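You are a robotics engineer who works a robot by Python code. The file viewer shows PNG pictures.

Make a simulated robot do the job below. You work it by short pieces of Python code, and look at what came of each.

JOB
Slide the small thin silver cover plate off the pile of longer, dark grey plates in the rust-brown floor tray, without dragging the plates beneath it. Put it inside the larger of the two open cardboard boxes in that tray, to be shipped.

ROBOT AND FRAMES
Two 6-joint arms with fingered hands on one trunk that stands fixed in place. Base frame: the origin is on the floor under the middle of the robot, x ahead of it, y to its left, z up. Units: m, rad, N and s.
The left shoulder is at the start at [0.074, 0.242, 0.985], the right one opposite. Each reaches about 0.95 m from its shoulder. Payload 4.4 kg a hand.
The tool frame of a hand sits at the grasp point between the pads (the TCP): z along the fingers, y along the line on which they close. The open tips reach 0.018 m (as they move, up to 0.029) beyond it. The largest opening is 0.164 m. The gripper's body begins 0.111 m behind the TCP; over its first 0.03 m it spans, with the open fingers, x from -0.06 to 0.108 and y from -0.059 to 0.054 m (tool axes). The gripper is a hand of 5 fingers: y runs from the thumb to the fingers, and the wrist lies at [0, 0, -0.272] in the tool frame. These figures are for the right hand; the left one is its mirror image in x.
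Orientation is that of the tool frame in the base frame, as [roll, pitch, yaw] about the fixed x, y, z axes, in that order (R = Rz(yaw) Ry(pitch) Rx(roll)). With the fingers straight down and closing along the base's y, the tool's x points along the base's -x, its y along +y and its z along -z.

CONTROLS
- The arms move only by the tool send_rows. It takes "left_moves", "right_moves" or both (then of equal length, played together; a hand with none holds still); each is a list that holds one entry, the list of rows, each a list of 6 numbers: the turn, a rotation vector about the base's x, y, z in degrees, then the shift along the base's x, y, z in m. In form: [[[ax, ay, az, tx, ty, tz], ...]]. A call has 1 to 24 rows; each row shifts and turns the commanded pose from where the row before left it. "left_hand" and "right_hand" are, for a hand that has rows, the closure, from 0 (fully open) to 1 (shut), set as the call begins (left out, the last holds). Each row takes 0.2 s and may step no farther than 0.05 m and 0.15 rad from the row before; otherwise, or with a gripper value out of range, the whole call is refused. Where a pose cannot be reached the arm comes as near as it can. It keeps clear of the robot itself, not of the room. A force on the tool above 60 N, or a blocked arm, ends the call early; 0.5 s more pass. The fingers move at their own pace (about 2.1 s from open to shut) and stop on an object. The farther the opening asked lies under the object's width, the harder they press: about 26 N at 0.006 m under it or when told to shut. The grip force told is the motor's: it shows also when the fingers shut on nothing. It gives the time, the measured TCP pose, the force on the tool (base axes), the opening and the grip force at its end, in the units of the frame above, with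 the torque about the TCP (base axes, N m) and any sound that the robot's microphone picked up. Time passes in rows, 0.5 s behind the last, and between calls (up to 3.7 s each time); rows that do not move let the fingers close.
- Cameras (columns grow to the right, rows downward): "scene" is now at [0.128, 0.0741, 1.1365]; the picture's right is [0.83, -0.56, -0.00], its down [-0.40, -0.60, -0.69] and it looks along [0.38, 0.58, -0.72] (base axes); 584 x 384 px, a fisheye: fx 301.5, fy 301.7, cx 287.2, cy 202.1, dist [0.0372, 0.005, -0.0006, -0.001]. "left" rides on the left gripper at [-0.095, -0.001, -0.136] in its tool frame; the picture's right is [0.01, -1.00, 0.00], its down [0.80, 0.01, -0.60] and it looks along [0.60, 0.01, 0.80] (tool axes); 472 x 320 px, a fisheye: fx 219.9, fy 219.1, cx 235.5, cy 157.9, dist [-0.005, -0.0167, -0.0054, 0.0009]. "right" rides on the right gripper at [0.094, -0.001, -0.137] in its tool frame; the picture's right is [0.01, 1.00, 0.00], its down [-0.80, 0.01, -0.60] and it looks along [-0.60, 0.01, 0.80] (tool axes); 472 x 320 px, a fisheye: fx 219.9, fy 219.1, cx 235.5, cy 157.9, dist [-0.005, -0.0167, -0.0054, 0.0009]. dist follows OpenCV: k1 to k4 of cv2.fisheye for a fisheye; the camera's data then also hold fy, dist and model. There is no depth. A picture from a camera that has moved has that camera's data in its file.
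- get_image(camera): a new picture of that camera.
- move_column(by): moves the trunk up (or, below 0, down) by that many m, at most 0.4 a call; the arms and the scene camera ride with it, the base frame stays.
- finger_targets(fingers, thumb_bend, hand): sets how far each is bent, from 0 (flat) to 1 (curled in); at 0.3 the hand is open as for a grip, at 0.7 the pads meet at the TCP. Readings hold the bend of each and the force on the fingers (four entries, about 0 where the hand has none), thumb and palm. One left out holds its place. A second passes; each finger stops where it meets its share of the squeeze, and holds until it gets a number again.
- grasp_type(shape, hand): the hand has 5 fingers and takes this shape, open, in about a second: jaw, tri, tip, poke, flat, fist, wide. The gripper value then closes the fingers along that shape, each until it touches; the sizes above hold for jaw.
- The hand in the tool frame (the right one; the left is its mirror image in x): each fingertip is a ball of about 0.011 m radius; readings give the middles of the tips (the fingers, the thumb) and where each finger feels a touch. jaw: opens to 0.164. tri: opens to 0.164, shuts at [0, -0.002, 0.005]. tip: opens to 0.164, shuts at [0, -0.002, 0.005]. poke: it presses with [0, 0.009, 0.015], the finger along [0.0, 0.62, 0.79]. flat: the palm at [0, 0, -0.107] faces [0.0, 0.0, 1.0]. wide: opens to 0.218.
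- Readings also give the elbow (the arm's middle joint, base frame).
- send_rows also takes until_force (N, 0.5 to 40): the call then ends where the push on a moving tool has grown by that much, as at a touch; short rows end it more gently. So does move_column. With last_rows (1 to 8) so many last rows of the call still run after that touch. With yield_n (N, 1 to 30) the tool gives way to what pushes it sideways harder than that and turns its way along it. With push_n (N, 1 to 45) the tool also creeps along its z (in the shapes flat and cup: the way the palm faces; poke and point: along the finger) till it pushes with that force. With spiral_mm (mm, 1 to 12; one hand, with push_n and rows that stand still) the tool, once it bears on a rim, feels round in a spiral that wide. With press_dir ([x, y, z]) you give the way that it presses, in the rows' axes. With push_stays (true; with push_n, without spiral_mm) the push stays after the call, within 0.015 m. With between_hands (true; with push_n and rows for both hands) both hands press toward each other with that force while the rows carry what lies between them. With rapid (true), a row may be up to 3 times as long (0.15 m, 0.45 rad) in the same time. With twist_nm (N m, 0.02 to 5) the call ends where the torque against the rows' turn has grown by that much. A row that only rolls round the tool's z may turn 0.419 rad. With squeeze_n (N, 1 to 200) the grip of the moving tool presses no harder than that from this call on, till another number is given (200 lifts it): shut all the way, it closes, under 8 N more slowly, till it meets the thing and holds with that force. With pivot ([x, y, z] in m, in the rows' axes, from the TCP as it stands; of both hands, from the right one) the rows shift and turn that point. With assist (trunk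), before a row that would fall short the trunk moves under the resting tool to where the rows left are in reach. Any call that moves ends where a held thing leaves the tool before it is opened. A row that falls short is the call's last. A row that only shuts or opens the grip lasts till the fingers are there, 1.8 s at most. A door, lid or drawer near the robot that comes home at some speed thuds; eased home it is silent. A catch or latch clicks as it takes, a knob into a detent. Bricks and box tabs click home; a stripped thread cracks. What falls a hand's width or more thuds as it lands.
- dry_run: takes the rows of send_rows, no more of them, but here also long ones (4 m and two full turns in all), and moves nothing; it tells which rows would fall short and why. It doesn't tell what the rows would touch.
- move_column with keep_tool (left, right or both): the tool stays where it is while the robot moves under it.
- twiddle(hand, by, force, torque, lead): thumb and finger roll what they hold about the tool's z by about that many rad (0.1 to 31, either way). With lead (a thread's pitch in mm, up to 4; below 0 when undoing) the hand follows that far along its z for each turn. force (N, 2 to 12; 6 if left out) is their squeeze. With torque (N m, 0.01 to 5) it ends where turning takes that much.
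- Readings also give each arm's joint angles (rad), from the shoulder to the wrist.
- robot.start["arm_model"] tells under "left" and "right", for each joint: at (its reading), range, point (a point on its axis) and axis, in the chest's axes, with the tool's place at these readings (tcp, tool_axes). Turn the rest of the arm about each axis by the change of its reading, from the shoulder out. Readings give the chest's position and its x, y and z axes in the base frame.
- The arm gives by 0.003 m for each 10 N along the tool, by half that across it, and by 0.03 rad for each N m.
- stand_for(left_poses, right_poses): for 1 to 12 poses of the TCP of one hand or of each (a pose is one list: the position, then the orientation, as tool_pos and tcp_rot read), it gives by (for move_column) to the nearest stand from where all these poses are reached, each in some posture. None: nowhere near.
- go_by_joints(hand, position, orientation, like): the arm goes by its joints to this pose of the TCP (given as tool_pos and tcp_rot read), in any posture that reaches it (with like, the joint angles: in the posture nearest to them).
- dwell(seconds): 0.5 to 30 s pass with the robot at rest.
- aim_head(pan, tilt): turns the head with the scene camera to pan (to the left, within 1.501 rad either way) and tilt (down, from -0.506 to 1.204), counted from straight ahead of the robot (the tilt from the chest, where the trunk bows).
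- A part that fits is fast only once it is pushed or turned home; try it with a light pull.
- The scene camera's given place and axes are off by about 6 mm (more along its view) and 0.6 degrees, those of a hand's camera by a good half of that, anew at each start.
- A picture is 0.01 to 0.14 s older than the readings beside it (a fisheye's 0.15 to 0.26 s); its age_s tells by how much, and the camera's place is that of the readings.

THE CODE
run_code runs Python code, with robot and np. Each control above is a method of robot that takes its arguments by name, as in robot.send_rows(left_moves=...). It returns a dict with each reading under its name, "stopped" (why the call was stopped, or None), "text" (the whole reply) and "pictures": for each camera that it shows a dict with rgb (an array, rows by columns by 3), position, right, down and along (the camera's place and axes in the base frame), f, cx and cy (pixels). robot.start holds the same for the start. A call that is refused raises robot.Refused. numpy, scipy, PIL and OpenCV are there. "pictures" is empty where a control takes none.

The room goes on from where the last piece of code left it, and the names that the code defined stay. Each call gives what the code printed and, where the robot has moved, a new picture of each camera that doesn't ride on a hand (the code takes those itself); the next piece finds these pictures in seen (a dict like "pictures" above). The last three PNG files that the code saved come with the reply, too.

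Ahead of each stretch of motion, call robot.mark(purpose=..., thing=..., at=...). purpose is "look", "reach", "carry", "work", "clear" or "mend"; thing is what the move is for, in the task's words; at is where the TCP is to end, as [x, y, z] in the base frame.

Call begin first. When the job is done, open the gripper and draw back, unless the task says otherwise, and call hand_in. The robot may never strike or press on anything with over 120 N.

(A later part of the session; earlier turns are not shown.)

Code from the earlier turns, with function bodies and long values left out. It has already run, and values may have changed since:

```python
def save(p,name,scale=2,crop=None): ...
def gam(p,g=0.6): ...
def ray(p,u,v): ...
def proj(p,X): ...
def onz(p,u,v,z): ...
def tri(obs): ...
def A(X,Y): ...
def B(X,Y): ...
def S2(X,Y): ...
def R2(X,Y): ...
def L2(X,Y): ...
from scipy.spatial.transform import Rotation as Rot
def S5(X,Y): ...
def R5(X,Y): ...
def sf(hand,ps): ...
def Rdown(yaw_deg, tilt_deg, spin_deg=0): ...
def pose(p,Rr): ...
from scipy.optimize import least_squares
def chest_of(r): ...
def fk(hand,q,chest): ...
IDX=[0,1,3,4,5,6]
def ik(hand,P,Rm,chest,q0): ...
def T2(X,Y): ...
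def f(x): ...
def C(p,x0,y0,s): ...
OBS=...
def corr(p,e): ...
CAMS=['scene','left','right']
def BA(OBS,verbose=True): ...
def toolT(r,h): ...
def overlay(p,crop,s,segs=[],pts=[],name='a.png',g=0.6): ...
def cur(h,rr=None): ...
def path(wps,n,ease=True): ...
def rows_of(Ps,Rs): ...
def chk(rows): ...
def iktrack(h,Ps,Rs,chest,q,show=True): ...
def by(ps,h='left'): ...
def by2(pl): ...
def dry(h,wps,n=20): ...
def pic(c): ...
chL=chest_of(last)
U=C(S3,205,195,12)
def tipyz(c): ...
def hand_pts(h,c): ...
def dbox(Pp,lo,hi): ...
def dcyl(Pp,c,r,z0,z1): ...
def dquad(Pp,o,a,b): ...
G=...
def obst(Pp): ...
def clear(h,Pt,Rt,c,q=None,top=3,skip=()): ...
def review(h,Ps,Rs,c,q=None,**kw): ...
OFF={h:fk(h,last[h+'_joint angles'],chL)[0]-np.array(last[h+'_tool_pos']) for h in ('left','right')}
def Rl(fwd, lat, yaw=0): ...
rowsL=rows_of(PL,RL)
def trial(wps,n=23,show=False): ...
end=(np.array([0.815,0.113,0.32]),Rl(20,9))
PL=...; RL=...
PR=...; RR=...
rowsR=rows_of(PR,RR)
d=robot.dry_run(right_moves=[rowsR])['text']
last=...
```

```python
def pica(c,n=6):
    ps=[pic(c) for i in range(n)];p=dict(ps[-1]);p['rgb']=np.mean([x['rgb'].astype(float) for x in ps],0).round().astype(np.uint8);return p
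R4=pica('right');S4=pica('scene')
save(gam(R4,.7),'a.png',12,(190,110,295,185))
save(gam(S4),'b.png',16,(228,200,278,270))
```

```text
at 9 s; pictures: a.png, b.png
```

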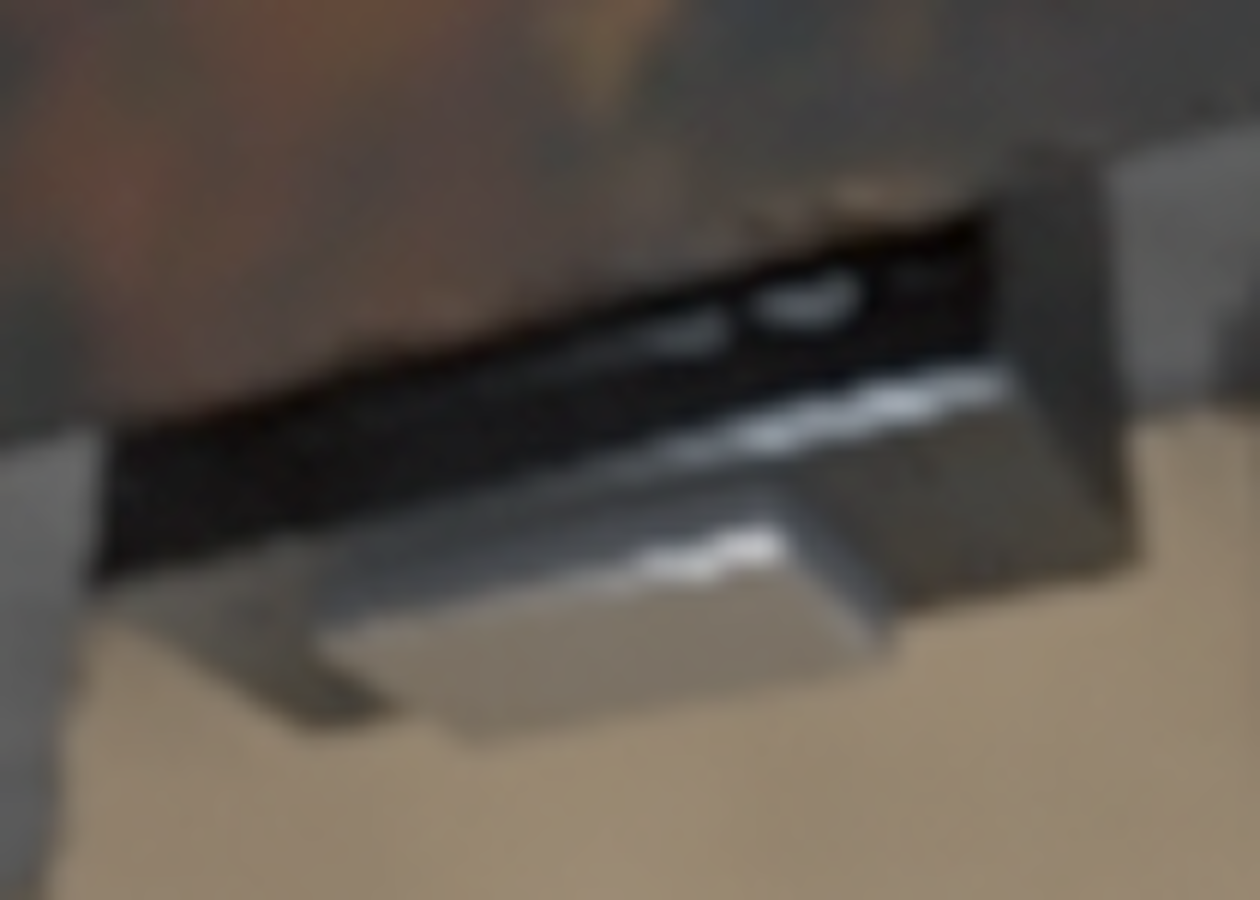

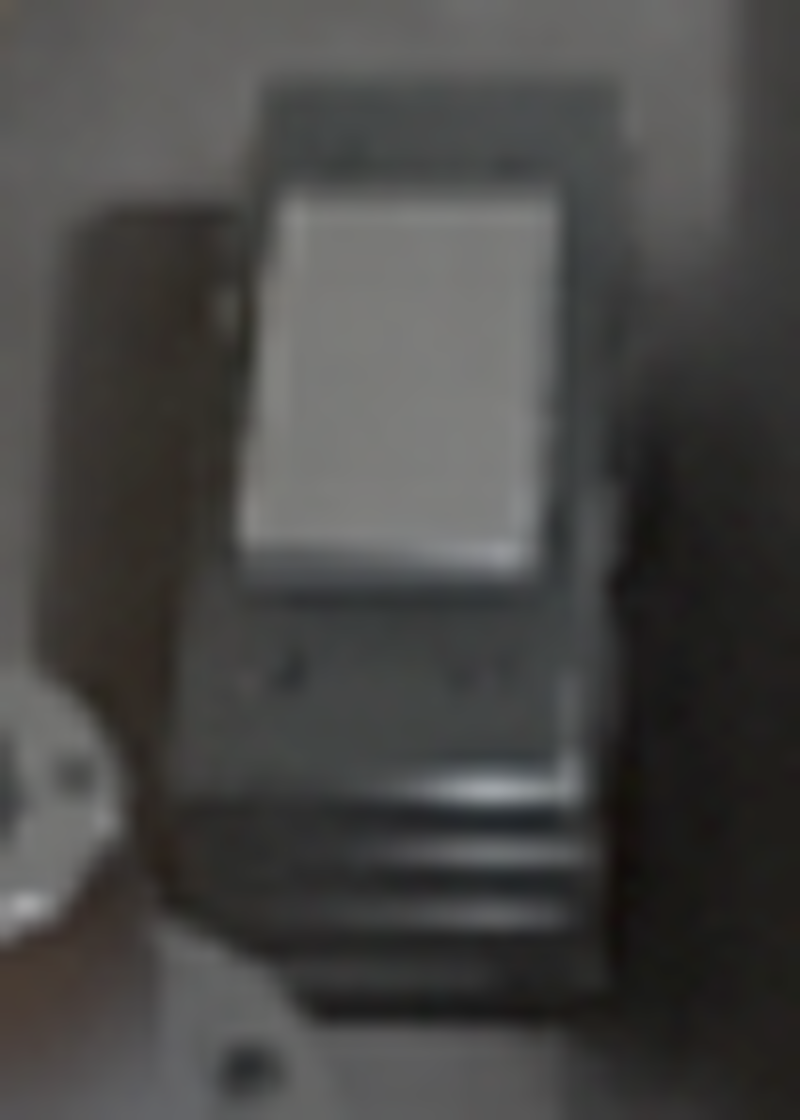

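```python
W4=C(R4,190,110,12);U4=C(S4,228,200,16)
for n,os in dict(far_r=[W4(315,640),U4(560,190)],near_r=[W4(785,538),U4(540,556)],near_l=[W4(890,655),U4(238,553)],far_l=[W4(475,748),U4(280,188)],pile_fr=[W4(88,590),U4(622,76)],pile_nr=[W4(1010,372),U4(590,795)],pile_nl=[W4(1142,565),U4(172,797)],pile_fl=[W4(305,738),U4(262,76)]).items(): OBS[n]+=os
OBS['b_near_r']=[W4(775,482),U4(538,592)];OBS['b_near_l']=[W4(893,608),U4(240,588)]
OBS['tray_nr'].append(C(R4,0,0,2.5)(1026,232))
OBS['flapN_r']=OBS['flapN_r'][:1]+OBS['flapN_r'][2:3]+[OBS['flapN_r'][3]]
for k in ('flapN_r','rim_nr'): OBS.pop(k)
SIG={'scene':[.003,.003,.005,.006,.006,.006],'left':[.002,.002,.003,.004,.004,.004],'right':[.002,.002,.003,.004,.004,.004]}
def rect(cx,cy,yaw,Lx,Wy,z):
    c,s=np.cos(yaw),np.sin(yaw);return {k:np.array([cx+c*a*Lx/2-s*b*Wy/2,cy+s*a*Lx/2+c*b*Wy/2,z]) for k,(a,b) in dict(nr=(-1,-1),nl=(-1,1),fr=(1,-1),fl=(1,1)).items()}
def shapes(s):
    a=rect(*s[:6]);b=rect(*s[6:12]);ab=rect(*s[:5],s[11])
    d={'near_r':a['nr'],'near_l':a['nl'],'far_r':a['fr'],'far_l':a['fl'],'b_near_r':ab['nr'],'b_near_l':ab['nl']}
    d.update({'pile_'+k:v for k,v in b.items()});return d
def BA2(OBS):
    s0=np.array([0.807,0.1,0,0.078,0.05,0.224,0.803,0.1,0,0.147,0.068,0.214])
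    names=[n for n in OBS if n not in shapes(s0)];X0=np.array([tri(OBS[n])[0] for n in names])
    def un(x):
        E={c:x[6*i:6*i+6] for i,c in enumerate(CAMS)};X=dict(zip(names,x[30:].reshape(-1,3)));X.update(shapes(x[18:30]));return E,X
    def f(x):
        E,X=un(x);res=[];cache={}
        for n in OBS:
            for p,u,v in OBS[n]:
                if id(p) not in cache: cache[id(p)]=corr(p,E[p['cam']])
                res+=list((proj(cache[id(p)],X[n])[0]-[u,v])/0.5)
        for c in CAMS: res+=list(E[c]/SIG[c])
        return np.array(res)
    s=least_squares(f,np.r_[np.zeros(18),s0,X0.ravel()],loss='soft_l1',x_scale=0.01)
    E,X=un(s.x)
    for c in CAMS: print(c,E[c])
    print('plate',s.x[18:24],'pile',s.x[24:30])
    for n in OBS: print(n,X[n],[round(float(np.linalg.norm(proj(corr(p,E[p['cam']]),X[n])[0]-[u,v])),1) for p,u,v in OBS[n]])
    return E,X,s.x[18:30]
E,X,SH=BA2(OBS)
```

```text
scene [ 0.0033  0.0019  0.016  -0.0136 -0.0062  0.0017]
left [-0.0004  0.0028 -0.0033 -0.0014 -0.0017  0.01  ]
right [-0.0007 -0.0018  0.0029 -0.0003 -0.0005  0.0008]
plate [0.8071 0.0992 0.0013 0.079  0.0507 0.2206] pile [0.8061 0.0986 0.0076 0.1584 0.0679 0.2087]
near_r [0.7677 0.0738 0.2206] [0.6, 0.4, 0.4, 0.5, 1.0, 0.6]
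near_l [0.7676 0.1246 0.2206] [0.0, 0.7, 0.5, 0.5, 1.4, 0.5]
far_l [0.8466 0.1247 0.2206] [0.2, 0.2, 0.1, 0.3, 0.3, 0.3]
far_r [0.8467 0.0739 0.2206] [0.5, 0.3, 0.4, 0.2, 0.4, 0.2]
pile_nr [0.7272 0.064  0.2087] [0.2, 0.4, 0.3, 0.3, 0.3, 0.5]
pile_nl [0.7267 0.1319 0.2087] [0.9, 0.5, 0.8, 1.1, 0.7]
pile_fr [0.8856 0.0652 0.2087] [0.4, 1.0, 0.1, 0.3, 0.2, 0.1]
pile_fl [0.8851 0.1331 0.2087] [0.6, 1.3, 0.7, 0.2, 0.8, 0.2]
pile_bot_nr [0.73   0.0661 0.1289] [0.2, 0.2, 0.1]
cyl_top [0.6233 0.1299 0.359 ] [0.2, 0.3, 0.3, 0.3, 0.2]
hole_n [0.5968 0.1184 0.2723] [0.3, 1.0, 0.1, 0.3, 0.1]
hole_r [0.6342 0.1035 0.2734] [0.2, 0.6, 0.3, 0.2, 0.2]
tray_nr [ 0.5194 -0.02    0.2337] [1.5, 0.3, 0.4, 0.4, 0.2, 0.8, 1.0]
post [0.5664 0.0306 0.2257] [0.1, 0.6, 0.6, 0.5]
flapN_l [0.6388 0.517  0.4187] [0.6, 0.2, 3.6, 0.2]
rim_nl [0.6893 0.5227 0.3489] [2.8, 0.2, 0.3, 1.0]
flapR_n [0.6684 0.208  0.4336] [0.2, 0.6, 0.8]
bot_nr [0.689  0.2434 0.0963] [1.8, 0.5, 0.4, 2.6]
flapR_f [1.0079 0.1891 0.4204] [0.3, 0.3, 0.2]
rim_fl [1.0273 0.5019 0.3467] [0.4, 0.6, 0.2]
in_fl [1.0127 0.4941 0.1488] [0.2, 1.0, 0.5]
bot_nl [0.6901 0.5278 0.1305] [0.2, 0.5, 0.3]
bot_fr [0.9921 0.2063 0.1388] [0.2, 2.3, 1.6]
flapF_r [1.037  0.2153 0.4149] [0.1, 0.6, 0.3]
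tray_nl [0.524  0.7023 0.2309] [0.3, 0.5, 0.6, 0.5, 0.7]
b_near_r [0.7677 0.0738 0.2087] [1.4, 0.1]
b_near_l [0.7676 0.1246 0.2087] [0.9, 0.2]
at 9 s; pictures: none, as the robot has not moved
```

```python
G['cyl']=(0.6233,0.130);G['pile']=([0.727,0.0646,0.129],[0.885,0.1326,0.209])
G['nr']=np.array([0.673,0.230,0.350]);G['nl']=np.array([0.690,0.525,0.350]);G['fr']=np.array([1.010,0.210,0.350]);G['fl']=np.array([1.027,0.503,0.350]);G['floor']=0.133
chL=chest_of(last)
Rc=Rl(17,10)
ball=np.array([0.815,0.091,0.2316+0.045]);hov=ball-Rc.apply([0,-0.030,0.010]);print(hov)
PL,RL=trial([(np.array([0.605,0.42,0.497]),Rl(18,0)),(np.array([0.73,0.33,0.528]),Rl(35,0)),(np.array([0.80,0.175,0.527]),Rl(40,4)),(np.array([0.815,0.108,0.44]),Rl(29,8)),(hov,Rc)],n=24,show=True)
rowsL=rows_of(PL,RL)
```

```text
[0.8121 0.1189 0.2912]
0 [0.482 0.445 0.413] [ 0.24  1.77  2.06  1.64 -1.32  2.14] 0.0 [(0.097, 'flapN', 'fing'), (0.161, 'boxL', 'fing')]
1 [0.492 0.445 0.422] [ 0.19  1.89  2.05  1.7  -1.19  2.12] 0.0 [(0.088, 'flapN', 'fing'), (0.153, 'boxL', 'fing')]
2 [0.506 0.444 0.434] [ 0.2   1.93  2.04  1.72 -1.15  2.12] 0.002 [(0.075, 'flapN', 'fing'), (0.144, 'boxL', 'fing')]
3 [0.523 0.442 0.448] [ 0.24  1.93  2.04  1.71 -1.15  2.14] 0.003 [(0.058, 'flapN', 'fing'), (0.135, 'boxN', 'fing')]
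4 [0.543 0.438 0.463] [ 0.29  1.93  2.04  1.69 -1.13  2.15] 0.003 [(0.043, 'flapN', 'fing'), (0.129, 'boxN', 'fing')]
5 [0.566 0.432 0.478] [ 0.33  1.93  2.04  1.67 -1.11  2.18] 0.002 [(0.039, 'flapN', 'fing'), (0.127, 'boxN', 'fing')]
6 [0.592 0.424 0.492] [ 0.26  2.07  2.04  1.72 -0.91  2.2 ] 0.0 [(0.047, 'flapN', 'fing'), (0.131, 'boxN', 'fing')]
7 [0.62  0.414 0.502] [ 0.15  2.26  2.02  1.8  -0.68  2.21] 0.0 [(0.049, 'flapN', 'fing'), (0.134, 'boxN', 'fing')]
8 [0.652 0.398 0.512] [ 0.05  2.46  1.99  1.91 -0.47  2.22] 0.0 [(0.045, 'flapN', 'fing'), (0.131, 'boxN', 'fing')]
9 [0.685 0.374 0.521] [ 0.01  2.57  1.97  1.91 -0.31  2.29] 0.008 [(0.055, 'flapN', 'fing'), (0.126, 'boxN', 'fing')]
10 [0.716 0.346 0.527] [ 0.01  2.57  2.    1.6  -0.22  2.59] 0.032 [(0.077, 'flapN', 'fing'), (0.126, 'flapR', 'thumb')]
11 [0.74  0.316 0.528] [ 0.01  2.57  2.03  1.19 -0.16  3.  ] 0.058 [(0.096, 'flapN', 'fing'), (0.106, 'flapR', 'thumb')]
12 [0.761 0.277 0.528] [ 0.04  2.57  2.04  1.18 -0.13  3.  ] 0.093 [(0.084, 'flapR', 'thumb'), (0.115, 'flapN', 'fing')]
13 [0.78  0.235 0.528] [ 0.07  2.57  2.05  1.17 -0.1   3.  ] 0.13 [(0.071, 'flapR', 'fing'), (0.131, 'flapN', 'fing')]
14 [0.794 0.195 0.527] [ 0.09  2.57  2.07  1.17 -0.08  3.  ] 0.164 [(0.049, 'flapR', 'fing'), (0.127, 'boxR', 'fing')]
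15 [0.803 0.164 0.524] [ 0.11  2.57  2.09  1.16 -0.07  3.  ] 0.193 [(0.043, 'flapR', 'fing'), (0.128, 'boxR', 'fing')]
16 [0.81  0.133 0.497] [ 0.09  2.57  2.11  1.16 -0.05  3.  ] 0.229 [(0.035, 'flapR', 'fing'), (0.115, 'boxR', 'fing')]
17 [0.814 0.112 0.459] [ 0.05  2.57  2.12  1.15 -0.03  3.  ] 0.262 [(0.041, 'flapR', 'fing'), (0.098, 'boxR', 'fing')]
18 [0.815 0.108 0.427] [ 0.    2.57  2.11  1.15 -0.01  3.  ] 0.279 [(0.038, 'flapR', 'fing'), (0.083, 'boxR', 'fing')]
19 [0.815 0.108 0.398] [-0.04  2.57  2.11  1.14  0.    3.  ] 0.292 [(0.034, 'flapR', 'fing'), (0.072, 'boxR', 'fing')]
20 [0.815 0.109 0.371] [-0.12  2.57  2.15  2.7   0.15  1.4 ] 0.302 [(0.034, 'flapR', 'fing'), (0.066, 'boxR', 'fing')]
21 [0.814 0.111 0.346] [-0.16  2.57  2.14  2.62  0.15  1.48] 0.312 [(0.035, 'flapR', 'fing'), (0.06, 'boxR', 'fing')]
22 [0.813 0.114 0.324] [-0.19  2.57  2.14  2.54  0.15  1.55] 0.322 [(0.038, 'flapR', 'fing'), (0.053, 'boxR', 'fing')]
23 [0.813 0.116 0.305] [-0.22  2.57  2.13  2.49  0.16  1.61] 0.329 [(0.041, 'flapR', 'fing'), (0.05, 'boxR', 'fing')]
24 [0.812 0.119 0.291] [-0.24  2.57  2.12  2.44  0.16  1.65] 0.335 [(0.042, 'flapR', 'fing'), (0.047, 'boxR', 'fing')]
(24, np.float64(0.0462), np.float64(0.079)) left hand would fall short: row 3 (row 3: the arm can't take that pose from this posture; short by 0.01 m and 0.035 rad; another posture of the arm reaches the last pose; with assist the robot looks for a place from which the rows are in reach)
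at 9 s; pictures: scene
```

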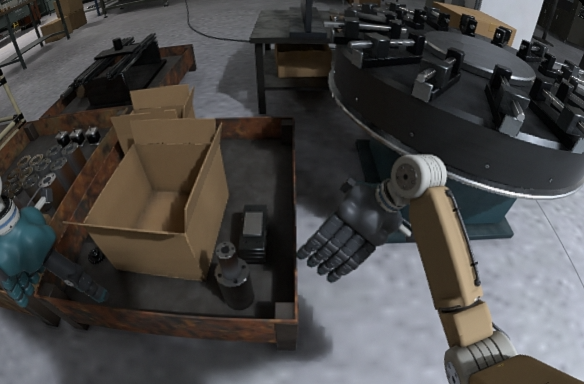

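```python
def score(wps,n=24,upto=12):
    Ps,Rs=path([cur('left')]+wps,n);q=np.array(last['left_joint angles']);Q=[];cl=[];es=[]
    for i in range(upto):
        q,e=ik('left',Ps[i]+OFF['left'],Rs[i].as_matrix(),chL,q);Q.append(q);es.append(e);cl.append(clear('left',Ps[i],Rs[i],min(0.8,max(0,i-1)*0.09),q)[0][0])
    Q=np.array(Q);return Q[:,1].max().round(2),np.abs(np.diff(Q,axis=0)).max().round(2),Q[:,5].min().round(2),round(max(es),4),min(cl)
rest=[(np.array([0.735,0.32,0.528]),Rl(36,0)),(np.array([0.80,0.175,0.527]),Rl(40,4)),(np.array([0.815,0.108,0.44]),Rl(29,8)),(hov,Rc)]
for w,t,lat in [((0.61,0.42,0.49),17,0),((0.61,0.40,0.49),17,0),((0.61,0.44,0.49),17,0),((0.61,0.42,0.495),12,0),((0.61,0.42,0.495),22,0),((0.62,0.42,0.50),18,0),((0.61,0.43,0.495),15,8),((0.61,0.43,0.495),15,-8)]:
    print(w,t,lat,score([(np.array(w),Rl(t,lat))]+rest))
```

```text
(0.61, 0.42, 0.49) 17 0 (np.float64(1.85), np.float64(0.18), np.float64(-1.78), np.float64(0.0), 0.031)
(0.61, 0.4, 0.49) 17 0 (np.float64(1.8), np.float64(0.17), np.float64(-1.78), np.float64(0.0), 0.031)
(0.61, 0.44, 0.49) 17 0 (np.float64(1.87), np.float64(0.19), np.float64(-1.76), np.float64(0.0), 0.031)
(0.61, 0.42, 0.495) 12 0 (np.float64(1.77), np.float64(0.19), np.float64(-1.77), np.float64(0.0), 0.033)
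(0.61, 0.42, 0.495) 22 0 (np.float64(1.93), np.float64(0.29), np.float64(-1.77), np.float64(0.0066), 0.037)
(0.62, 0.42, 0.5) 18 0 (np.float64(1.87), np.float64(0.19), np.float64(-1.77), np.float64(0.0), 0.035)
(0.61, 0.43, 0.495) 15 8 (np.float64(1.77), np.float64(0.14), np.float64(-1.78), np.float64(0.0), 0.04)
(0.61, 0.43, 0.495) 15 -8 (np.float64(1.93), np.float64(0.24), np.float64(-1.77), np.float64(0.0022), 0.029)
at 9 s; pictures: none, as the robot has not moved
```

```python
PL,RL=path([cur('left'),(np.array([0.61,0.43,0.495]),Rl(15,8)),(np.array([0.735,0.32,0.528]),Rl(36,4)),(np.array([0.80,0.175,0.527]),Rl(40,5)),(np.array([0.815,0.108,0.44]),Rl(29,8)),(hov,Rc)],24)
rowsL=rows_of(PL,RL);print(chk(rowsL))
d=robot.dry_run(left_moves=[rowsL])['text'];print(d)
if 'every row' in d:
    robot.mark(purpose="reach",thing="silver cover plate",at=[float(x) for x in hov])
    last=robot.send_rows(left_moves=[rowsL],left_hand=0.8);print(last['text'])
    L5=pica('left');R5p=pica('right');save(gam(L5,.7),'a.png',2.5);save(gam(R5p,.7),'b.png',2.5)
```

```text
(24, np.float64(0.0461), np.float64(0.089))
every row is in reach
left fingertips at the last pose, as now bent (base frame): [[0.854, 0.21, 0.317], [0.826, 0.211, 0.308], [0.8, 0.213, 0.3], [0.772, 0.214, 0.291], [0.812, 0.024, 0.275]]
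t: 15.1
left_tool_pos: [0.8098, 0.119, 0.2923]
left_tcp_rot: [2.959, 0.303, 3.087]
left_wrist_force: [0.4, 0.0, 0.8]
left_wrist_torque: [0.01, -0.02, 0.0]
left_finger_gap: 0.0336
left_grasp_force: 0.0
left_shape: jaw
left_bend: [0.62, 0.62]
left_finger forces: [0.0, 0.1, 0.1, 0.0, 0.1, 0.1]
left_fingertips: [[-0.0429, 0.027, 0.0054], [-0.0141, 0.0272, 0.0066], [0.0145, 0.0272, 0.0058], [0.0429, 0.0262, 0.0054], [0.0004, -0.0312, 0.003]]
left_joint angles: [1.264, 0.056, 0.0, 1.119, -0.175, -1.588, 1.841]
left_elbow: [0.4159, 0.1776, 0.4984]
right_tool_pos: [0.7034, -0.1123, 0.317]
right_tcp_rot: [-3.123, 0.481, -2.065]
right_wrist_force: [0.3, 0.0, -0.8]
right_wrist_torque: [-0.02, -0.04, 0.0]
right_finger_gap: 0.1641
right_grasp_force: 0.0
right_shape: jaw
right_bend: [0.3, 0.3]
right_finger forces: [0.1, 0.1, 0.0, 0.0, 0.0, 0.1]
right_fingertips: [[0.0432, 0.0946, 0.0059], [0.0142, 0.0947, 0.0066], [-0.0142, 0.0945, 0.0056], [-0.0436, 0.0936, 0.0059], [-0.0006, -0.0967, 0.0042]]
right_joint angles: [0.927, 0.302, 0.0, 1.662, 0.62, -1.677, -2.26]
right_elbow: [0.3405, -0.294, 0.4379]
left joints allow a turn about the tool's z of: [4.712, -1.047]
trunk travel left (down, up): [0.0, 0.742]
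chest position: [0.1306, -0.0001, 0.7459]
chest axes: [[0.8763, 0.0004, -0.4818], [0.0, 1.0, 0.0008], [0.4818, -0.0007, 0.8763]]
head pan, tilt: [0.002, 0.801]
at 15 s; pictures: scene, a.png, b.png
```

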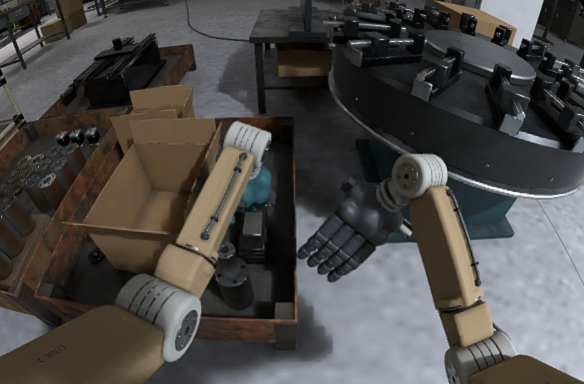

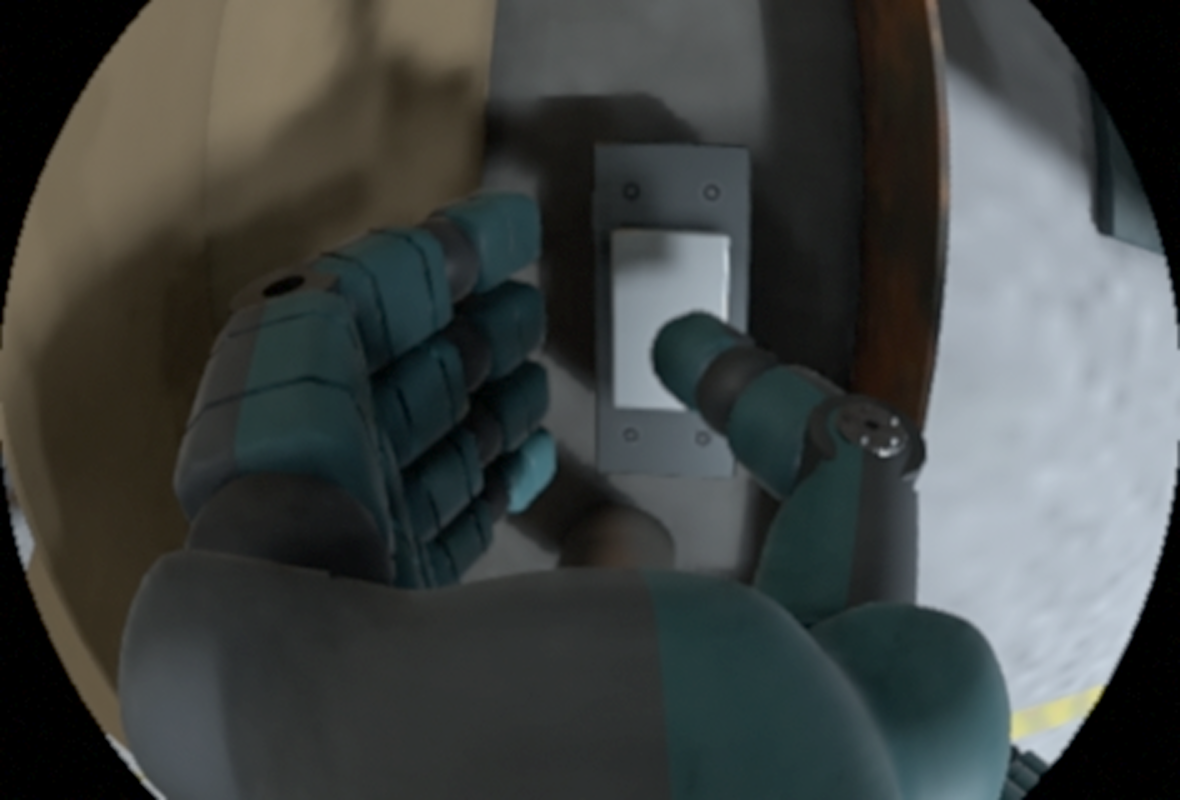

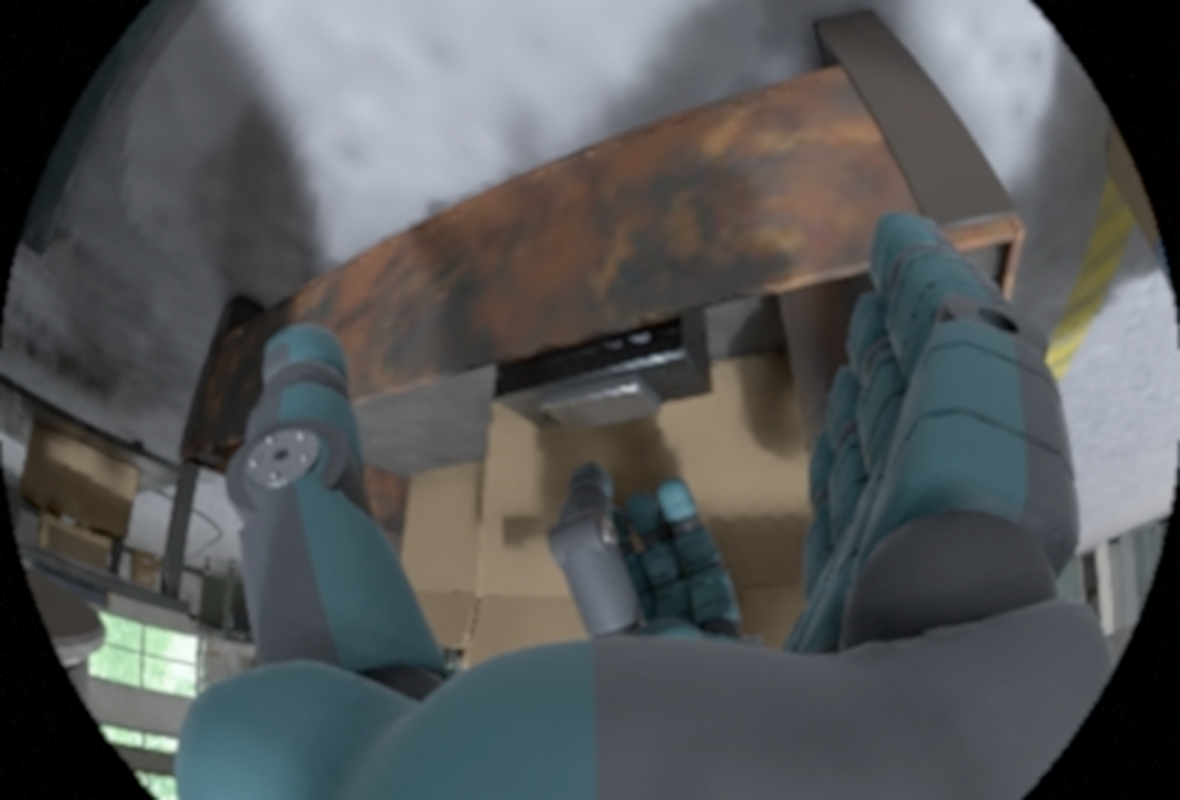

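```python
def rsegs(d,col): return [(d[a],d[b],col) for a,b in (('nr','nl'),('nl','fl'),('fl','fr'),('fr','nr'))]
def tips(rr,h='left'):
    P,T=toolT(rr,h);return np.array([P+T@np.array(t) for t in rr[h+'_fingertips']])
print(tips(last))
segs=rsegs(rect(*SH[:6]),(255,0,0))+rsegs(rect(*SH[6:12]),(0,255,0))
overlay(corr(L5,E['left']),(190,45,330,215),7,segs,[(t,(255,255,0)) for t in tips(last)],'a.png',0.8)
save(gam(L5,.8),'b.png',7,(190,45,330,215))
overlay(corr(R5p,E['right']),(190,110,310,260),7,segs,[(t,(255,255,0)) for t in tips(last)],'c.png',0.7)
```

```text
[[0.8523 0.1442 0.3047]
 [0.8252 0.1461 0.295 ]
 [0.7977 0.1475 0.2872]
 [0.7705 0.1479 0.279 ]
 [0.8103 0.0888 0.284 ]]
at 15 s; pictures: a.png, b.png, c.png
```

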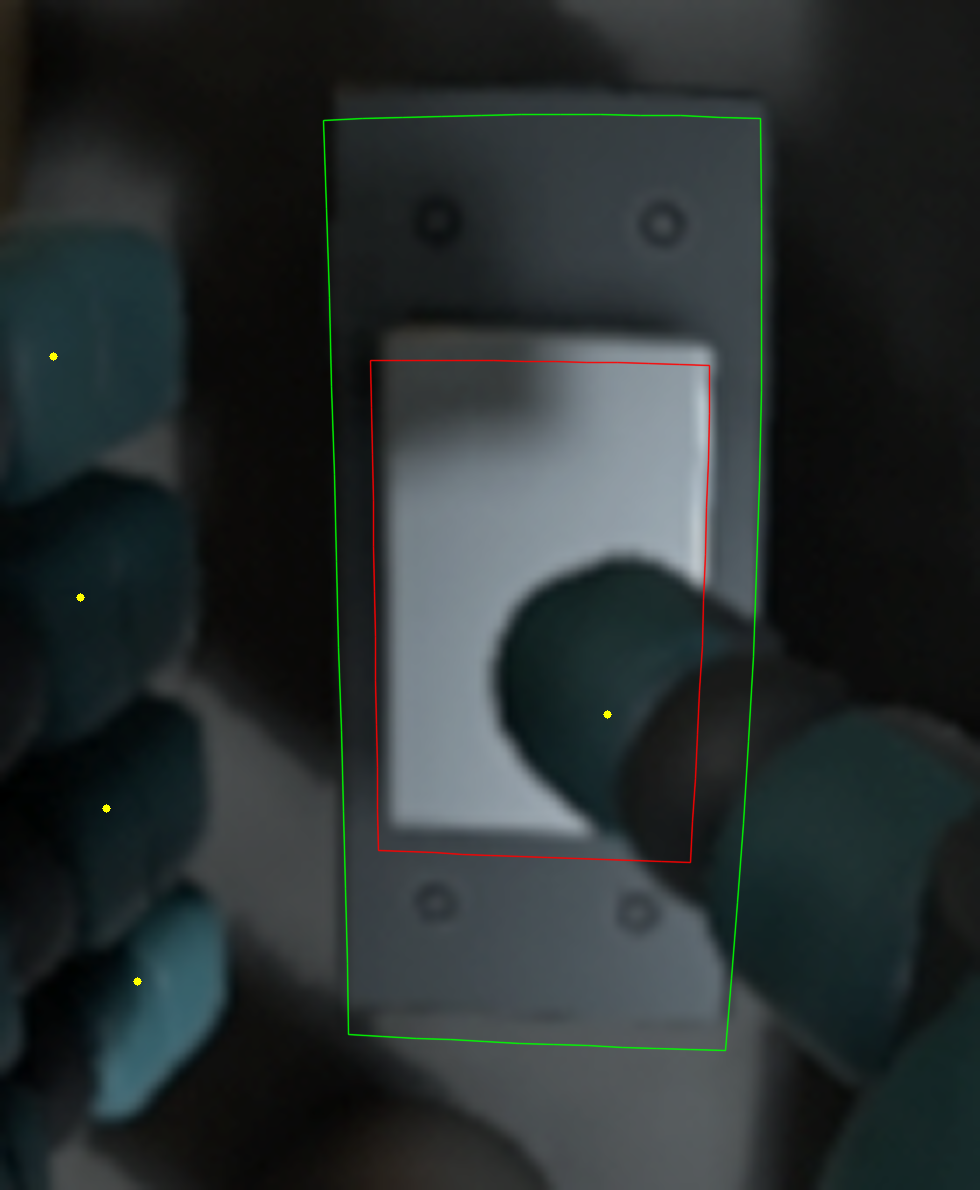

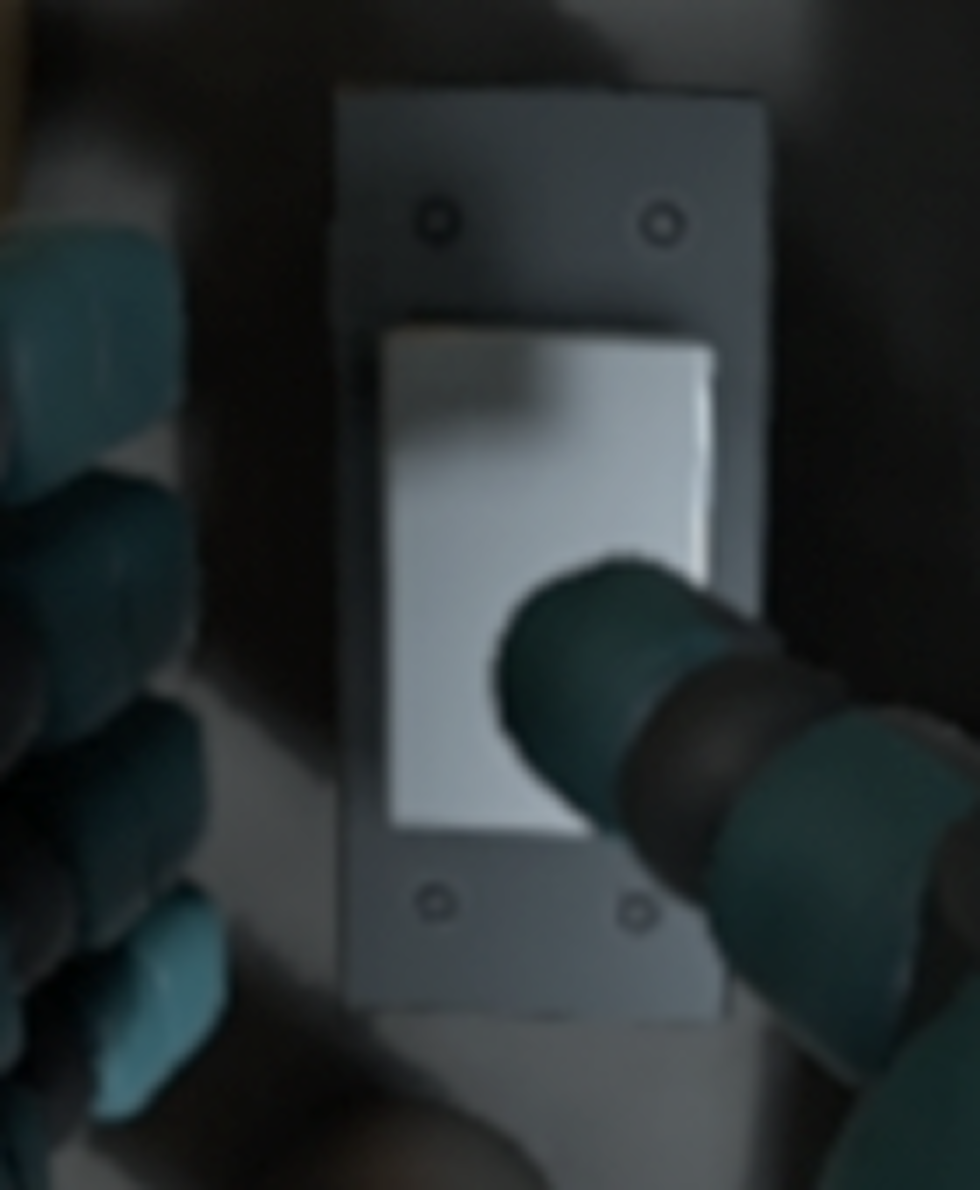

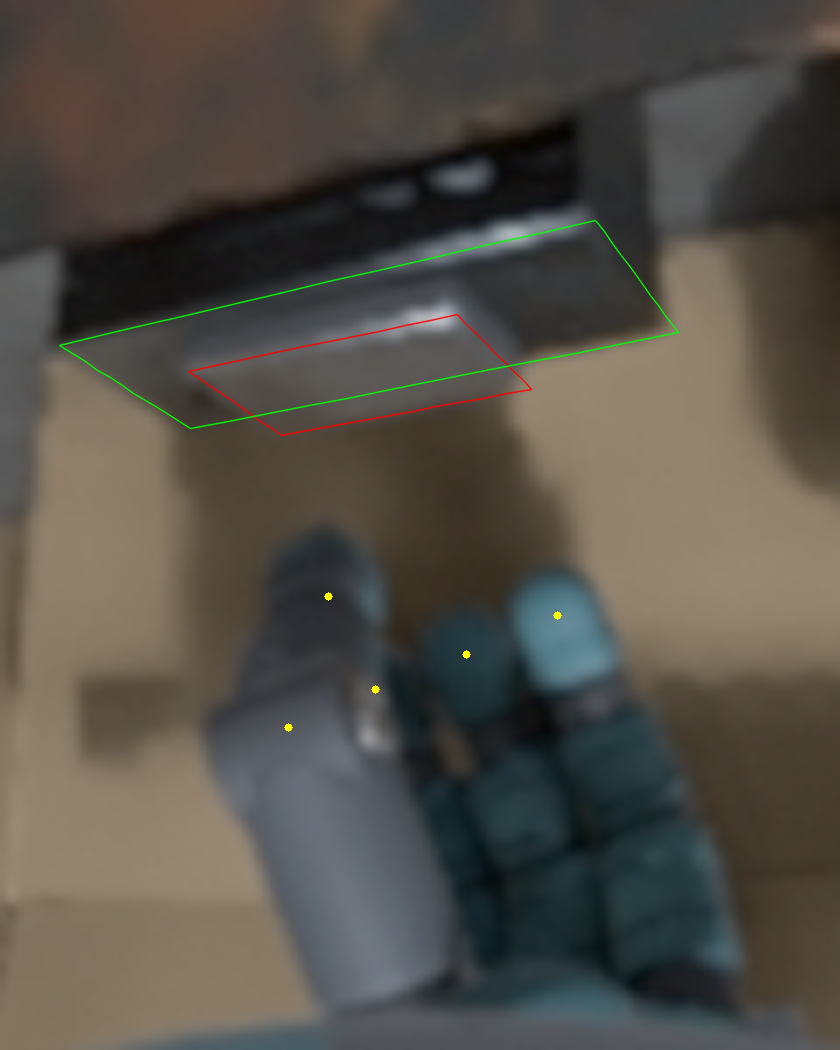

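```python
W5=C(L5,190,45,7)
for n,o in dict(far_l=W5(383,337),far_r=W5(714,350),near_l=W5(390,828),pile_fl=W5(335,87),pile_fr=W5(768,100),pile_nl=W5(345,1007),pile_nr=W5(727,1019)).items(): OBS[n].append(o)
OBS.update(h_fl=[W5(437,220),U(532,181)],h_fr=[W5(662,223),U(665,183)],h_nl=[W5(436,903),U(487,561)],h_nr=[W5(637,913),U(631,562)])
E,X,SH=BA2(OBS)
```

```text
scene [ 0.005   0.0007  0.0137 -0.013  -0.0066  0.0031]
left [-0.0016  0.0062 -0.0053 -0.0008  0.0008  0.0081]
right [-0.0018 -0.0016  0.0015 -0.0016 -0.0012  0.0037]
plate [0.808  0.0981 0.0002 0.0789 0.0502 0.2218] pile [0.8079 0.0979 0.0005 0.1585 0.0683 0.2091]
near_r [0.7686 0.073  0.2218] [0.6, 0.4, 0.4, 0.6, 0.9, 0.7]
near_l [0.7686 0.1233 0.2218] [0.1, 0.7, 0.4, 0.6, 1.3, 0.4, 0.4]
far_l [0.8475 0.1233 0.2218] [0.1, 0.3, 0.3, 0.5, 0.2, 0.4, 0.3]
far_r [0.8475 0.073  0.2218] [0.5, 0.4, 0.4, 0.3, 0.2, 0.3, 0.8]
pile_nr [0.7287 0.0638 0.2091] [0.1, 0.7, 0.3, 0.5, 0.3, 0.8, 0.9]
pile_nl [0.7286 0.1321 0.2091] [0.5, 0.3, 0.7, 0.7, 0.8, 0.6]
pile_fr [0.8872 0.0638 0.2091] [0.5, 1.1, 0.2, 0.4, 0.2, 0.3, 0.4]
pile_fl [0.8872 0.1321 0.2091] [0.6, 1.5, 0.6, 0.1, 0.7, 0.2, 1.1]
pile_bot_nr [0.7305 0.0653 0.1304] [0.2, 0.2, 0.1]
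cyl_top [0.6236 0.129  0.3608] [0.2, 0.3, 0.5, 0.3, 0.2]
hole_n [0.5974 0.1176 0.2736] [0.2, 0.9, 0.1, 0.3, 0.1]
hole_r [0.6348 0.1026 0.2747] [0.2, 0.5, 0.3, 0.2, 0.2]
tray_nr [ 0.5196 -0.0212  0.2354] [1.4, 0.2, 0.5, 0.3, 0.2, 0.7, 0.6]
post [0.5666 0.0299 0.2278] [0.1, 0.7, 0.7, 0.5]
flapN_l [0.64   0.517  0.4203] [0.4, 0.3, 3.6, 0.3]
rim_nl [0.6909 0.5233 0.3501] [2.9, 0.2, 0.3, 1.0]
flapR_n [0.669  0.207  0.4354] [0.1, 0.7, 0.7]
bot_nr [0.6901 0.2432 0.0971] [1.9, 0.6, 0.4, 2.6]
flapR_f [1.0075 0.1876 0.4234] [0.3, 0.2, 0.2]
rim_fl [1.0261 0.4998 0.3508] [0.4, 0.7, 0.3]
in_fl [1.0124 0.4926 0.1526] [0.2, 1.1, 0.6]
bot_nl [0.6901 0.5266 0.134 ] [0.2, 0.5, 0.3]
bot_fr [0.9926 0.2053 0.1411] [0.2, 2.3, 1.5]
flapF_r [1.0365 0.2137 0.418 ] [0.1, 0.5, 0.3]
tray_nl [0.5229 0.6999 0.2372] [0.4, 0.8, 0.4, 0.7, 0.8]
b_near_r [0.7686 0.073  0.2091] [1.7, 0.1]
b_near_l [0.7686 0.1233 0.2091] [1.2, 0.4]
h_fl [0.8662 0.1159 0.2098] [0.1, 0.2]
h_fr [0.8661 0.0809 0.2096] [0.1, 0.5]
h_nl [0.7511 0.1161 0.2113] [0.1, 0.2]
h_nr [0.751  0.0816 0.2117] [0.2, 0.4]
at 15 s; pictures: none, as the robot has not moved
```

```python
def ontool(p,rr,X_,Y_,xt,s=2.5):
    o,d=ray(p,(X_+.5)/s-.5,(Y_+.5)/s-.5);P,T=toolT(rr,'left');o=T.T@(o-P);d=T.T@d;return o+d*(xt-o[0])/d[0]
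Lc=corr(L5,E['left'])
for nm,px,xt in [('dot',(285,287),-0.054),('out1',(175,470),-0.043),('out2',(200,365),-0.043),('out3',(235,300),-0.043),('out4',(320,260),-0.043),('out5',(435,210),-0.043),('tip',(540,230),-0.043),('tipz',(505,192),-0.035),('th_knuckle',(872,425),-0.014),('th_out',(925,455),0),('th_tip',(655,360),0),('th_tipz',(695,312),0.008),('body_l',(122,680),-0.05),('body_lc',(165,560),-0.06),('body_mid',(600,570),-0.06),('body_r',(1010,740),-0.03)]:
    print(nm,ontool(Lc,last,*px,xt))
def hand_pts(h,c):
    yf=0.093-0.082*c; yt=-0.096+0.082*c;out=[]
    for x in (-0.043,-0.014,0.014,0.043):
        k=np.array([x,0.068-0.012*c,-0.045]);a=np.array([x,yf,0.006]);b=np.array([x,0.042,-0.105])
        for s in np.linspace(0,1,6): out.append((a+(k-a)*s,0.011+0.003*s,'fing'));out.append((k+(b-k)*s,0.014,'fing'))
    k=np.array([0,-0.075+0.012*c,-0.045]);a=np.array([0,yt,0.003]);b=np.array([0,-0.04,-0.11])
    for s in np.linspace(0,1,6): out.append((a+(k-a)*s,0.011+0.005*s,'thumb'));out.append((k+(b-k)*s,0.018,'thumb'))
    for x in np.linspace(-0.054,0.054,7):
        for y in np.linspace(-0.049,0.044,7):
            for z in (-0.117,-0.14,-0.163): out.append((np.array([x,y,z]),0.010,'body'))
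    sg=-1 if h=='left' else 1
    for x in (0.075,0.095): out.append((np.array([sg*x,0,-0.138]),0.02,'cam'))
    for z in (-0.19,-0.22): out.append((np.array([0,0,z]),0.036,'wrist'))
    out.append((np.array([0,0,-0.272]),0.06,'wrist'))
    return np.array([o[0] for o in out]),np.array([o[1] for o in out]),[o[2] for o in out]
G['cyl']=(0.6236,0.129);G['pile']=([0.7286,0.064,0.13],[0.887,0.132,0.21])
chL=chest_of(last);OFF={h:fk(h,last[h+'_joint angles'],chL)[0]-np.array(last[h+'_tool_pos']) for h in ('left','right')}
TH=np.array([0.0,-0.031,0.003])
def show(nm,Pt,Rt,c,**kw):
    q,e=ik('left',Pt+OFF['left'],Rt.as_matrix(),chL,last['left_joint angles']);print(nm,np.round(Pt,3),np.round(q[IDX],2),round(e,4),clear('left',Pt,Rt,c,q,top=5,**kw))
for b,Rr in [((0.815,0.091,0.233),Rl(17,10)),((0.78,0.103,0.233),Rl(11,9)),((0.744,0.115,0.233),Rl(5,8,-4)),((0.744,0.115,0.233),Rl(2,6,-4))]:
    show('slide',np.array(b)-Rr.apply(TH),Rr,0.8)
for fw,lat,yaw in [(0,0,-8),(-3,0,-8),(-5,0,-8),(-3,3,-8),(-3,3,-12),(-5,3,-12)]:
  for c in (0.58,0.7):
    Rr=Rl(fw,lat,yaw);yt=-0.096+0.082*0.7
    show(('grip',fw,lat,yaw,c),np.array([0.7155,0.089,0.2165])-Rr.apply([0,yt,0.003]),Rr,c)
```

```text
dot [-0.054   0.064  -0.0498]
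out1 [-0.043   0.0703 -0.0933]
out2 [-0.043  0.086 -0.061]
out3 [-0.043   0.0959 -0.029 ]
out4 [-0.043   0.0781 -0.0073]
out5 [-0.043   0.0523  0.0305]
tip [-0.043   0.0148  0.0036]
tipz [-0.035   0.0354  0.077 ]
th_knuckle [-0.014  -0.0677 -0.05  ]
th_out [ 0.     -0.0917 -0.0477]
th_tip [ 0.     -0.0189  0.0012]
th_tipz [ 0.008  -0.0404  0.0484]
body_l [-0.05    0.0512 -0.1332]
body_lc [-0.06    0.0409 -0.122 ]
body_mid [-0.06    0.0005 -0.1195]
body_r [-0.03   -0.0539 -0.1356]
slide [0.814 0.121 0.241] [ 1.28  0.06  0.94 -0.16 -1.45  1.87] 0.0 [(0.012, 'pile', 'thumb'), (0.034, 'boxR', 'fing'), (0.048, 'flapR', 'fing'), (0.052, 'wallR', 'thumb'), (0.063, 'cyl_top', 'body')]
slide [0.779 0.133 0.241] [ 1.24  0.08  1.04 -0.11 -1.59  1.85] 0.0 [(0.012, 'pile', 'thumb'), (0.022, 'boxR', 'fing'), (0.039, 'flapR', 'fing'), (0.044, 'cyl_top', 'body'), (0.054, 'boxN', 'fing')]
slide [0.746 0.145 0.24 ] [ 1.19  0.1   1.12 -0.04 -1.71  1.76] 0.0 [(0.011, 'boxR', 'fing'), (0.012, 'pile', 'thumb'), (0.024, 'cyl_top', 'body'), (0.025, 'boxN', 'fing'), (0.029, 'flapR', 'body')]
slide [0.746 0.145 0.239] [ 1.23  0.13  1.04  0.03 -1.73  1.77] 0.0 [(0.009, 'boxR', 'fing'), (0.012, 'pile', 'thumb'), (0.024, 'flapR', 'body'), (0.026, 'boxN', 'fing'), (0.03, 'cyl_top', 'body')]
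('grip', 0, 0, -8, 0.58) [0.721 0.127 0.22 ] [ 1.18  0.13  1.09  0.13 -1.73  1.7 ] 0.0 [(0.005, 'pile', 'thumb'), (0.01, 'cyl_top', 'body'), (0.018, 'boxR', 'fing'), (0.022, 'boxN', 'fing'), (0.024, 'cyl_low', 'fing')]
('grip', 0, 0, -8, 0.7) [0.721 0.127 0.22 ] [ 1.18  0.13  1.09  0.13 -1.73  1.7 ] 0.0 [(0.004, 'pile', 'thumb'), (0.01, 'cyl_top', 'body'), (0.018, 'cyl_low', 'fing'), (0.02, 'boxR', 'fing'), (0.023, 'boxN', 'fing')]
('grip', -3, 0, -8, 0.58) [0.721 0.127 0.219] [ 1.23  0.14  1.    0.15 -1.74  1.7 ] 0.0 [(0.005, 'pile', 'thumb'), (0.016, 'cyl_top', 'body'), (0.019, 'boxR', 'fing'), (0.023, 'boxN', 'fing'), (0.024, 'cyl_low', 'fing')]
('grip', -3, 0, -8, 0.7) [0.721 0.127 0.219] [ 1.23  0.14  1.    0.15 -1.74  1.7 ] 0.0 [(0.004, 'pile', 'thumb'), (0.016, 'cyl_top', 'body'), (0.017, 'cyl_low', 'fing'), (0.02, 'boxR', 'fing'), (0.024, 'boxN', 'fing')]
('grip', -5, 0, -8, 0.58) [0.721 0.127 0.219] [ 1.26  0.14  0.93  0.16 -1.74  1.7 ] 0.0 [(0.005, 'pile', 'thumb'), (0.019, 'boxR', 'fing'), (0.021, 'cyl_top', 'body'), (0.024, 'boxN', 'fing'), (0.024, 'cyl_low', 'fing')]
('grip', -5, 0, -8, 0.7) [0.721 0.127 0.219] [ 1.26  0.14  0.93  0.16 -1.74  1.7 ] 0.0 [(0.004, 'pile', 'thumb'), (0.017, 'cyl_low', 'fing'), (0.02, 'boxR', 'fing'), (0.021, 'cyl_top', 'body'), (0.025, 'boxN', 'fing')]
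('grip', -3, 3, -8, 0.58) [0.721 0.127 0.222] [ 1.23  0.11  1.    0.08 -1.75  1.71] 0.0 [(0.005, 'pile', 'thumb'), (0.016, 'cyl_top', 'body'), (0.021, 'boxR', 'fing'), (0.024, 'cyl_low', 'fing'), (0.026, 'boxN', 'fing')]
('grip', -3, 3, -8, 0.7) [0.721 0.127 0.222] [ 1.23  0.11  1.    0.08 -1.75  1.71] 0.0 [(0.004, 'pile', 'thumb'), (0.016, 'cyl_top', 'body'), (0.017, 'cyl_low', 'fing'), (0.023, 'boxR', 'fing'), (0.027, 'boxN', 'fing')]
('grip', -3, 3, -12, 0.58) [0.724 0.127 0.222] [ 1.24  0.11  0.99  0.08 -1.74  1.64] 0.0 [(0.005, 'pile', 'thumb'), (0.018, 'cyl_top', 'body'), (0.019, 'boxR', 'fing'), (0.027, 'boxN', 'fing'), (0.03, 'cyl_low', 'fing')]
('grip', -3, 3, -12, 0.7) [0.724 0.127 0.222] [ 1.24  0.11  0.99  0.08 -1.74  1.64] 0.0 [(0.004, 'pile', 'thumb'), (0.018, 'cyl_top', 'body'), (0.021, 'boxR', 'fing'), (0.023, 'cyl_low', 'fing'), (0.028, 'boxN', 'fing')]
('grip', -5, 3, -12, 0.58) [0.724 0.126 0.222] [ 1.28  0.12  0.92  0.09 -1.74  1.64] 0.0 [(0.005, 'pile', 'thumb'), (0.02, 'boxR', 'fing'), (0.022, 'cyl_top', 'body'), (0.029, 'boxN', 'fing'), (0.03, 'cyl_low', 'fing')]
('grip', -5, 3, -12, 0.7) [0.724 0.126 0.222] [ 1.28  0.12  0.92  0.09 -1.74  1.64] 0.0 [(0.004, 'pile', 'thumb'), (0.021, 'boxR', 'fing'), (0.022, 'cyl_top', 'body'), (0.023, 'cyl_low', 'fing'), (0.03, 'boxN', 'fing')]
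at 15 s; pictures: none, as the robot has not moved
```

```python
for px,z in [((490,20),0.131),((480,160),0.131),((213,50),0.35),((205,220),0.35)]:
    print(onz(Lc,(px[0]+.5)/2.5-.5,(px[1]+.5)/2.5-.5,z))
TH=np.array(last['left_fingertips'][4])
Rc=Rl(17,13);b=np.array([0.815,0.085,0.243])
P1=b-Rc.apply(TH)
show('touch',P1-[0,0,0.01],Rc,0.8)
Re=Rl(4,13,-7);show('end',np.array([0.741,0.108,0.233])-Re.apply(TH),Re,0.8)
Ps,Rs=path([cur('left'),(P1,Rc)],8,False)
rows=rows_of(Ps,Rs)+[[0,0,0,0,0,-0.0015]]*11
d=robot.dry_run(left_moves=[rows])['text'];print(d)
if 'every row' in d:
    robot.mark(purpose="reach",thing="silver cover plate",at=[float(x) for x in P1-[0,0,0.01]])
    last=robot.send_rows(left_moves=[rows],until_force=2.5);print(last['text']);print(tips(last))
    L6=pica('left');R6=pica('right');save(gam(L6,.7),'a.png',2.5);save(gam(R6,.7),'b.png',7,(190,110,330,240))
```

```text
[0.9871 0.2087 0.131 ]
[0.8929 0.216  0.131 ]
[0.9151 0.2129 0.35  ]
[0.8653 0.2151 0.35  ]
touch [0.815 0.115 0.243] [ 1.3   0.03  0.9  -0.23 -1.45  1.89] 0.0 [(0.012, 'pile', 'thumb'), (0.043, 'boxR', 'fing'), (0.045, 'wallR', 'thumb'), (0.056, 'flapR', 'fing'), (0.065, 'cyl_top', 'body')]
end [0.745 0.137 0.243] [ 1.22  0.05  1.08 -0.16 -1.72  1.72] 0.0 [(0.012, 'pile', 'thumb'), (0.021, 'boxR', 'fing'), (0.024, 'cyl_top', 'body'), (0.034, 'boxN', 'fing'), (0.039, 'cyl_low', 'fing')]
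every row is in reach
left fingertips at the last pose, as now bent (base frame): [[0.859, 0.14, 0.251], [0.831, 0.142, 0.243], [0.804, 0.144, 0.235], [0.777, 0.146, 0.226], [0.817, 0.086, 0.229]]
t: 18.3
left_tool_pos: [0.8177, 0.1152, 0.2506]
left_tcp_rot: [2.909, 0.288, 3.075]
left_wrist_force: [-0.4, -0.1, 1.0]
left_wrist_torque: [-0.03, 0.01, -0.01]
left_finger_gap: 0.0334
left_grasp_force: 0.0
left_shape: jaw
left_bend: [0.62, 0.62]
left_finger forces: [0.0, 0.1, 0.1, 0.0, 1.0, 0.0]
left_fingertips: [[-0.0429, 0.027, 0.0054], [-0.0141, 0.0272, 0.0066], [0.0145, 0.0272, 0.0058], [0.0429, 0.0262, 0.0054], [0.0004, -0.0312, 0.003]]
left_touch: [-, -, -, -, [0.0086, -0.0333, 0.0197]]
left_joint angles: [1.304, 0.033, 0.0, 0.92, -0.232, -1.461, 1.881]
left_elbow: [0.4205, 0.167, 0.5085]
right_tool_pos: [0.7034, -0.1123, 0.3169]
right_tcp_rot: [-3.123, 0.481, -2.065]
right_wrist_force: [-0.1, 0.6, -0.1]
right_wrist_torque: [0.01, -0.02, 0.01]
right_finger_gap: 0.1641
right_grasp_force: 0.1
right_shape: jaw
right_bend: [0.3, 0.3]
right_finger forces: [0.1, 0.0, 0.0, 0.0, 0.0, 0.0]
right_fingertips: [[0.0432, 0.0946, 0.0059], [0.0142, 0.0947, 0.0066], [-0.0142, 0.0945, 0.0056], [-0.0436, 0.0936, 0.0059], [-0.0006, -0.0967, 0.0042]]
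right_joint angles: [0.927, 0.302, 0.0, 1.662, 0.62, -1.677, -2.26]
right_elbow: [0.3405, -0.294, 0.4379]
left joints allow a turn about the tool's z of: [4.887, -1.047]
trunk travel left (down, up): [-0.001, 0.741]
chest position: [0.1306, -0.0002, 0.7459]
chest axes: [[0.8763, 0.0004, -0.4818], [0.0, 1.0, 0.001], [0.4818, -0.0009, 0.8763]]
head pan, tilt: [0.002, 0.801]
stopped in row 14 (left hand): the force on the tool changed by as much as was asked; the commanded pose now lies on the row's line, as far along as the tool got
[[0.8603 0.1399 0.2637]
 [0.8331 0.1422 0.2545]
 [0.8055 0.1439 0.2471]
 [0.7782 0.1446 0.2392]
 [0.8182 0.0854 0.2408]]
at 18 s; pictures: scene, a.png, b.png
```

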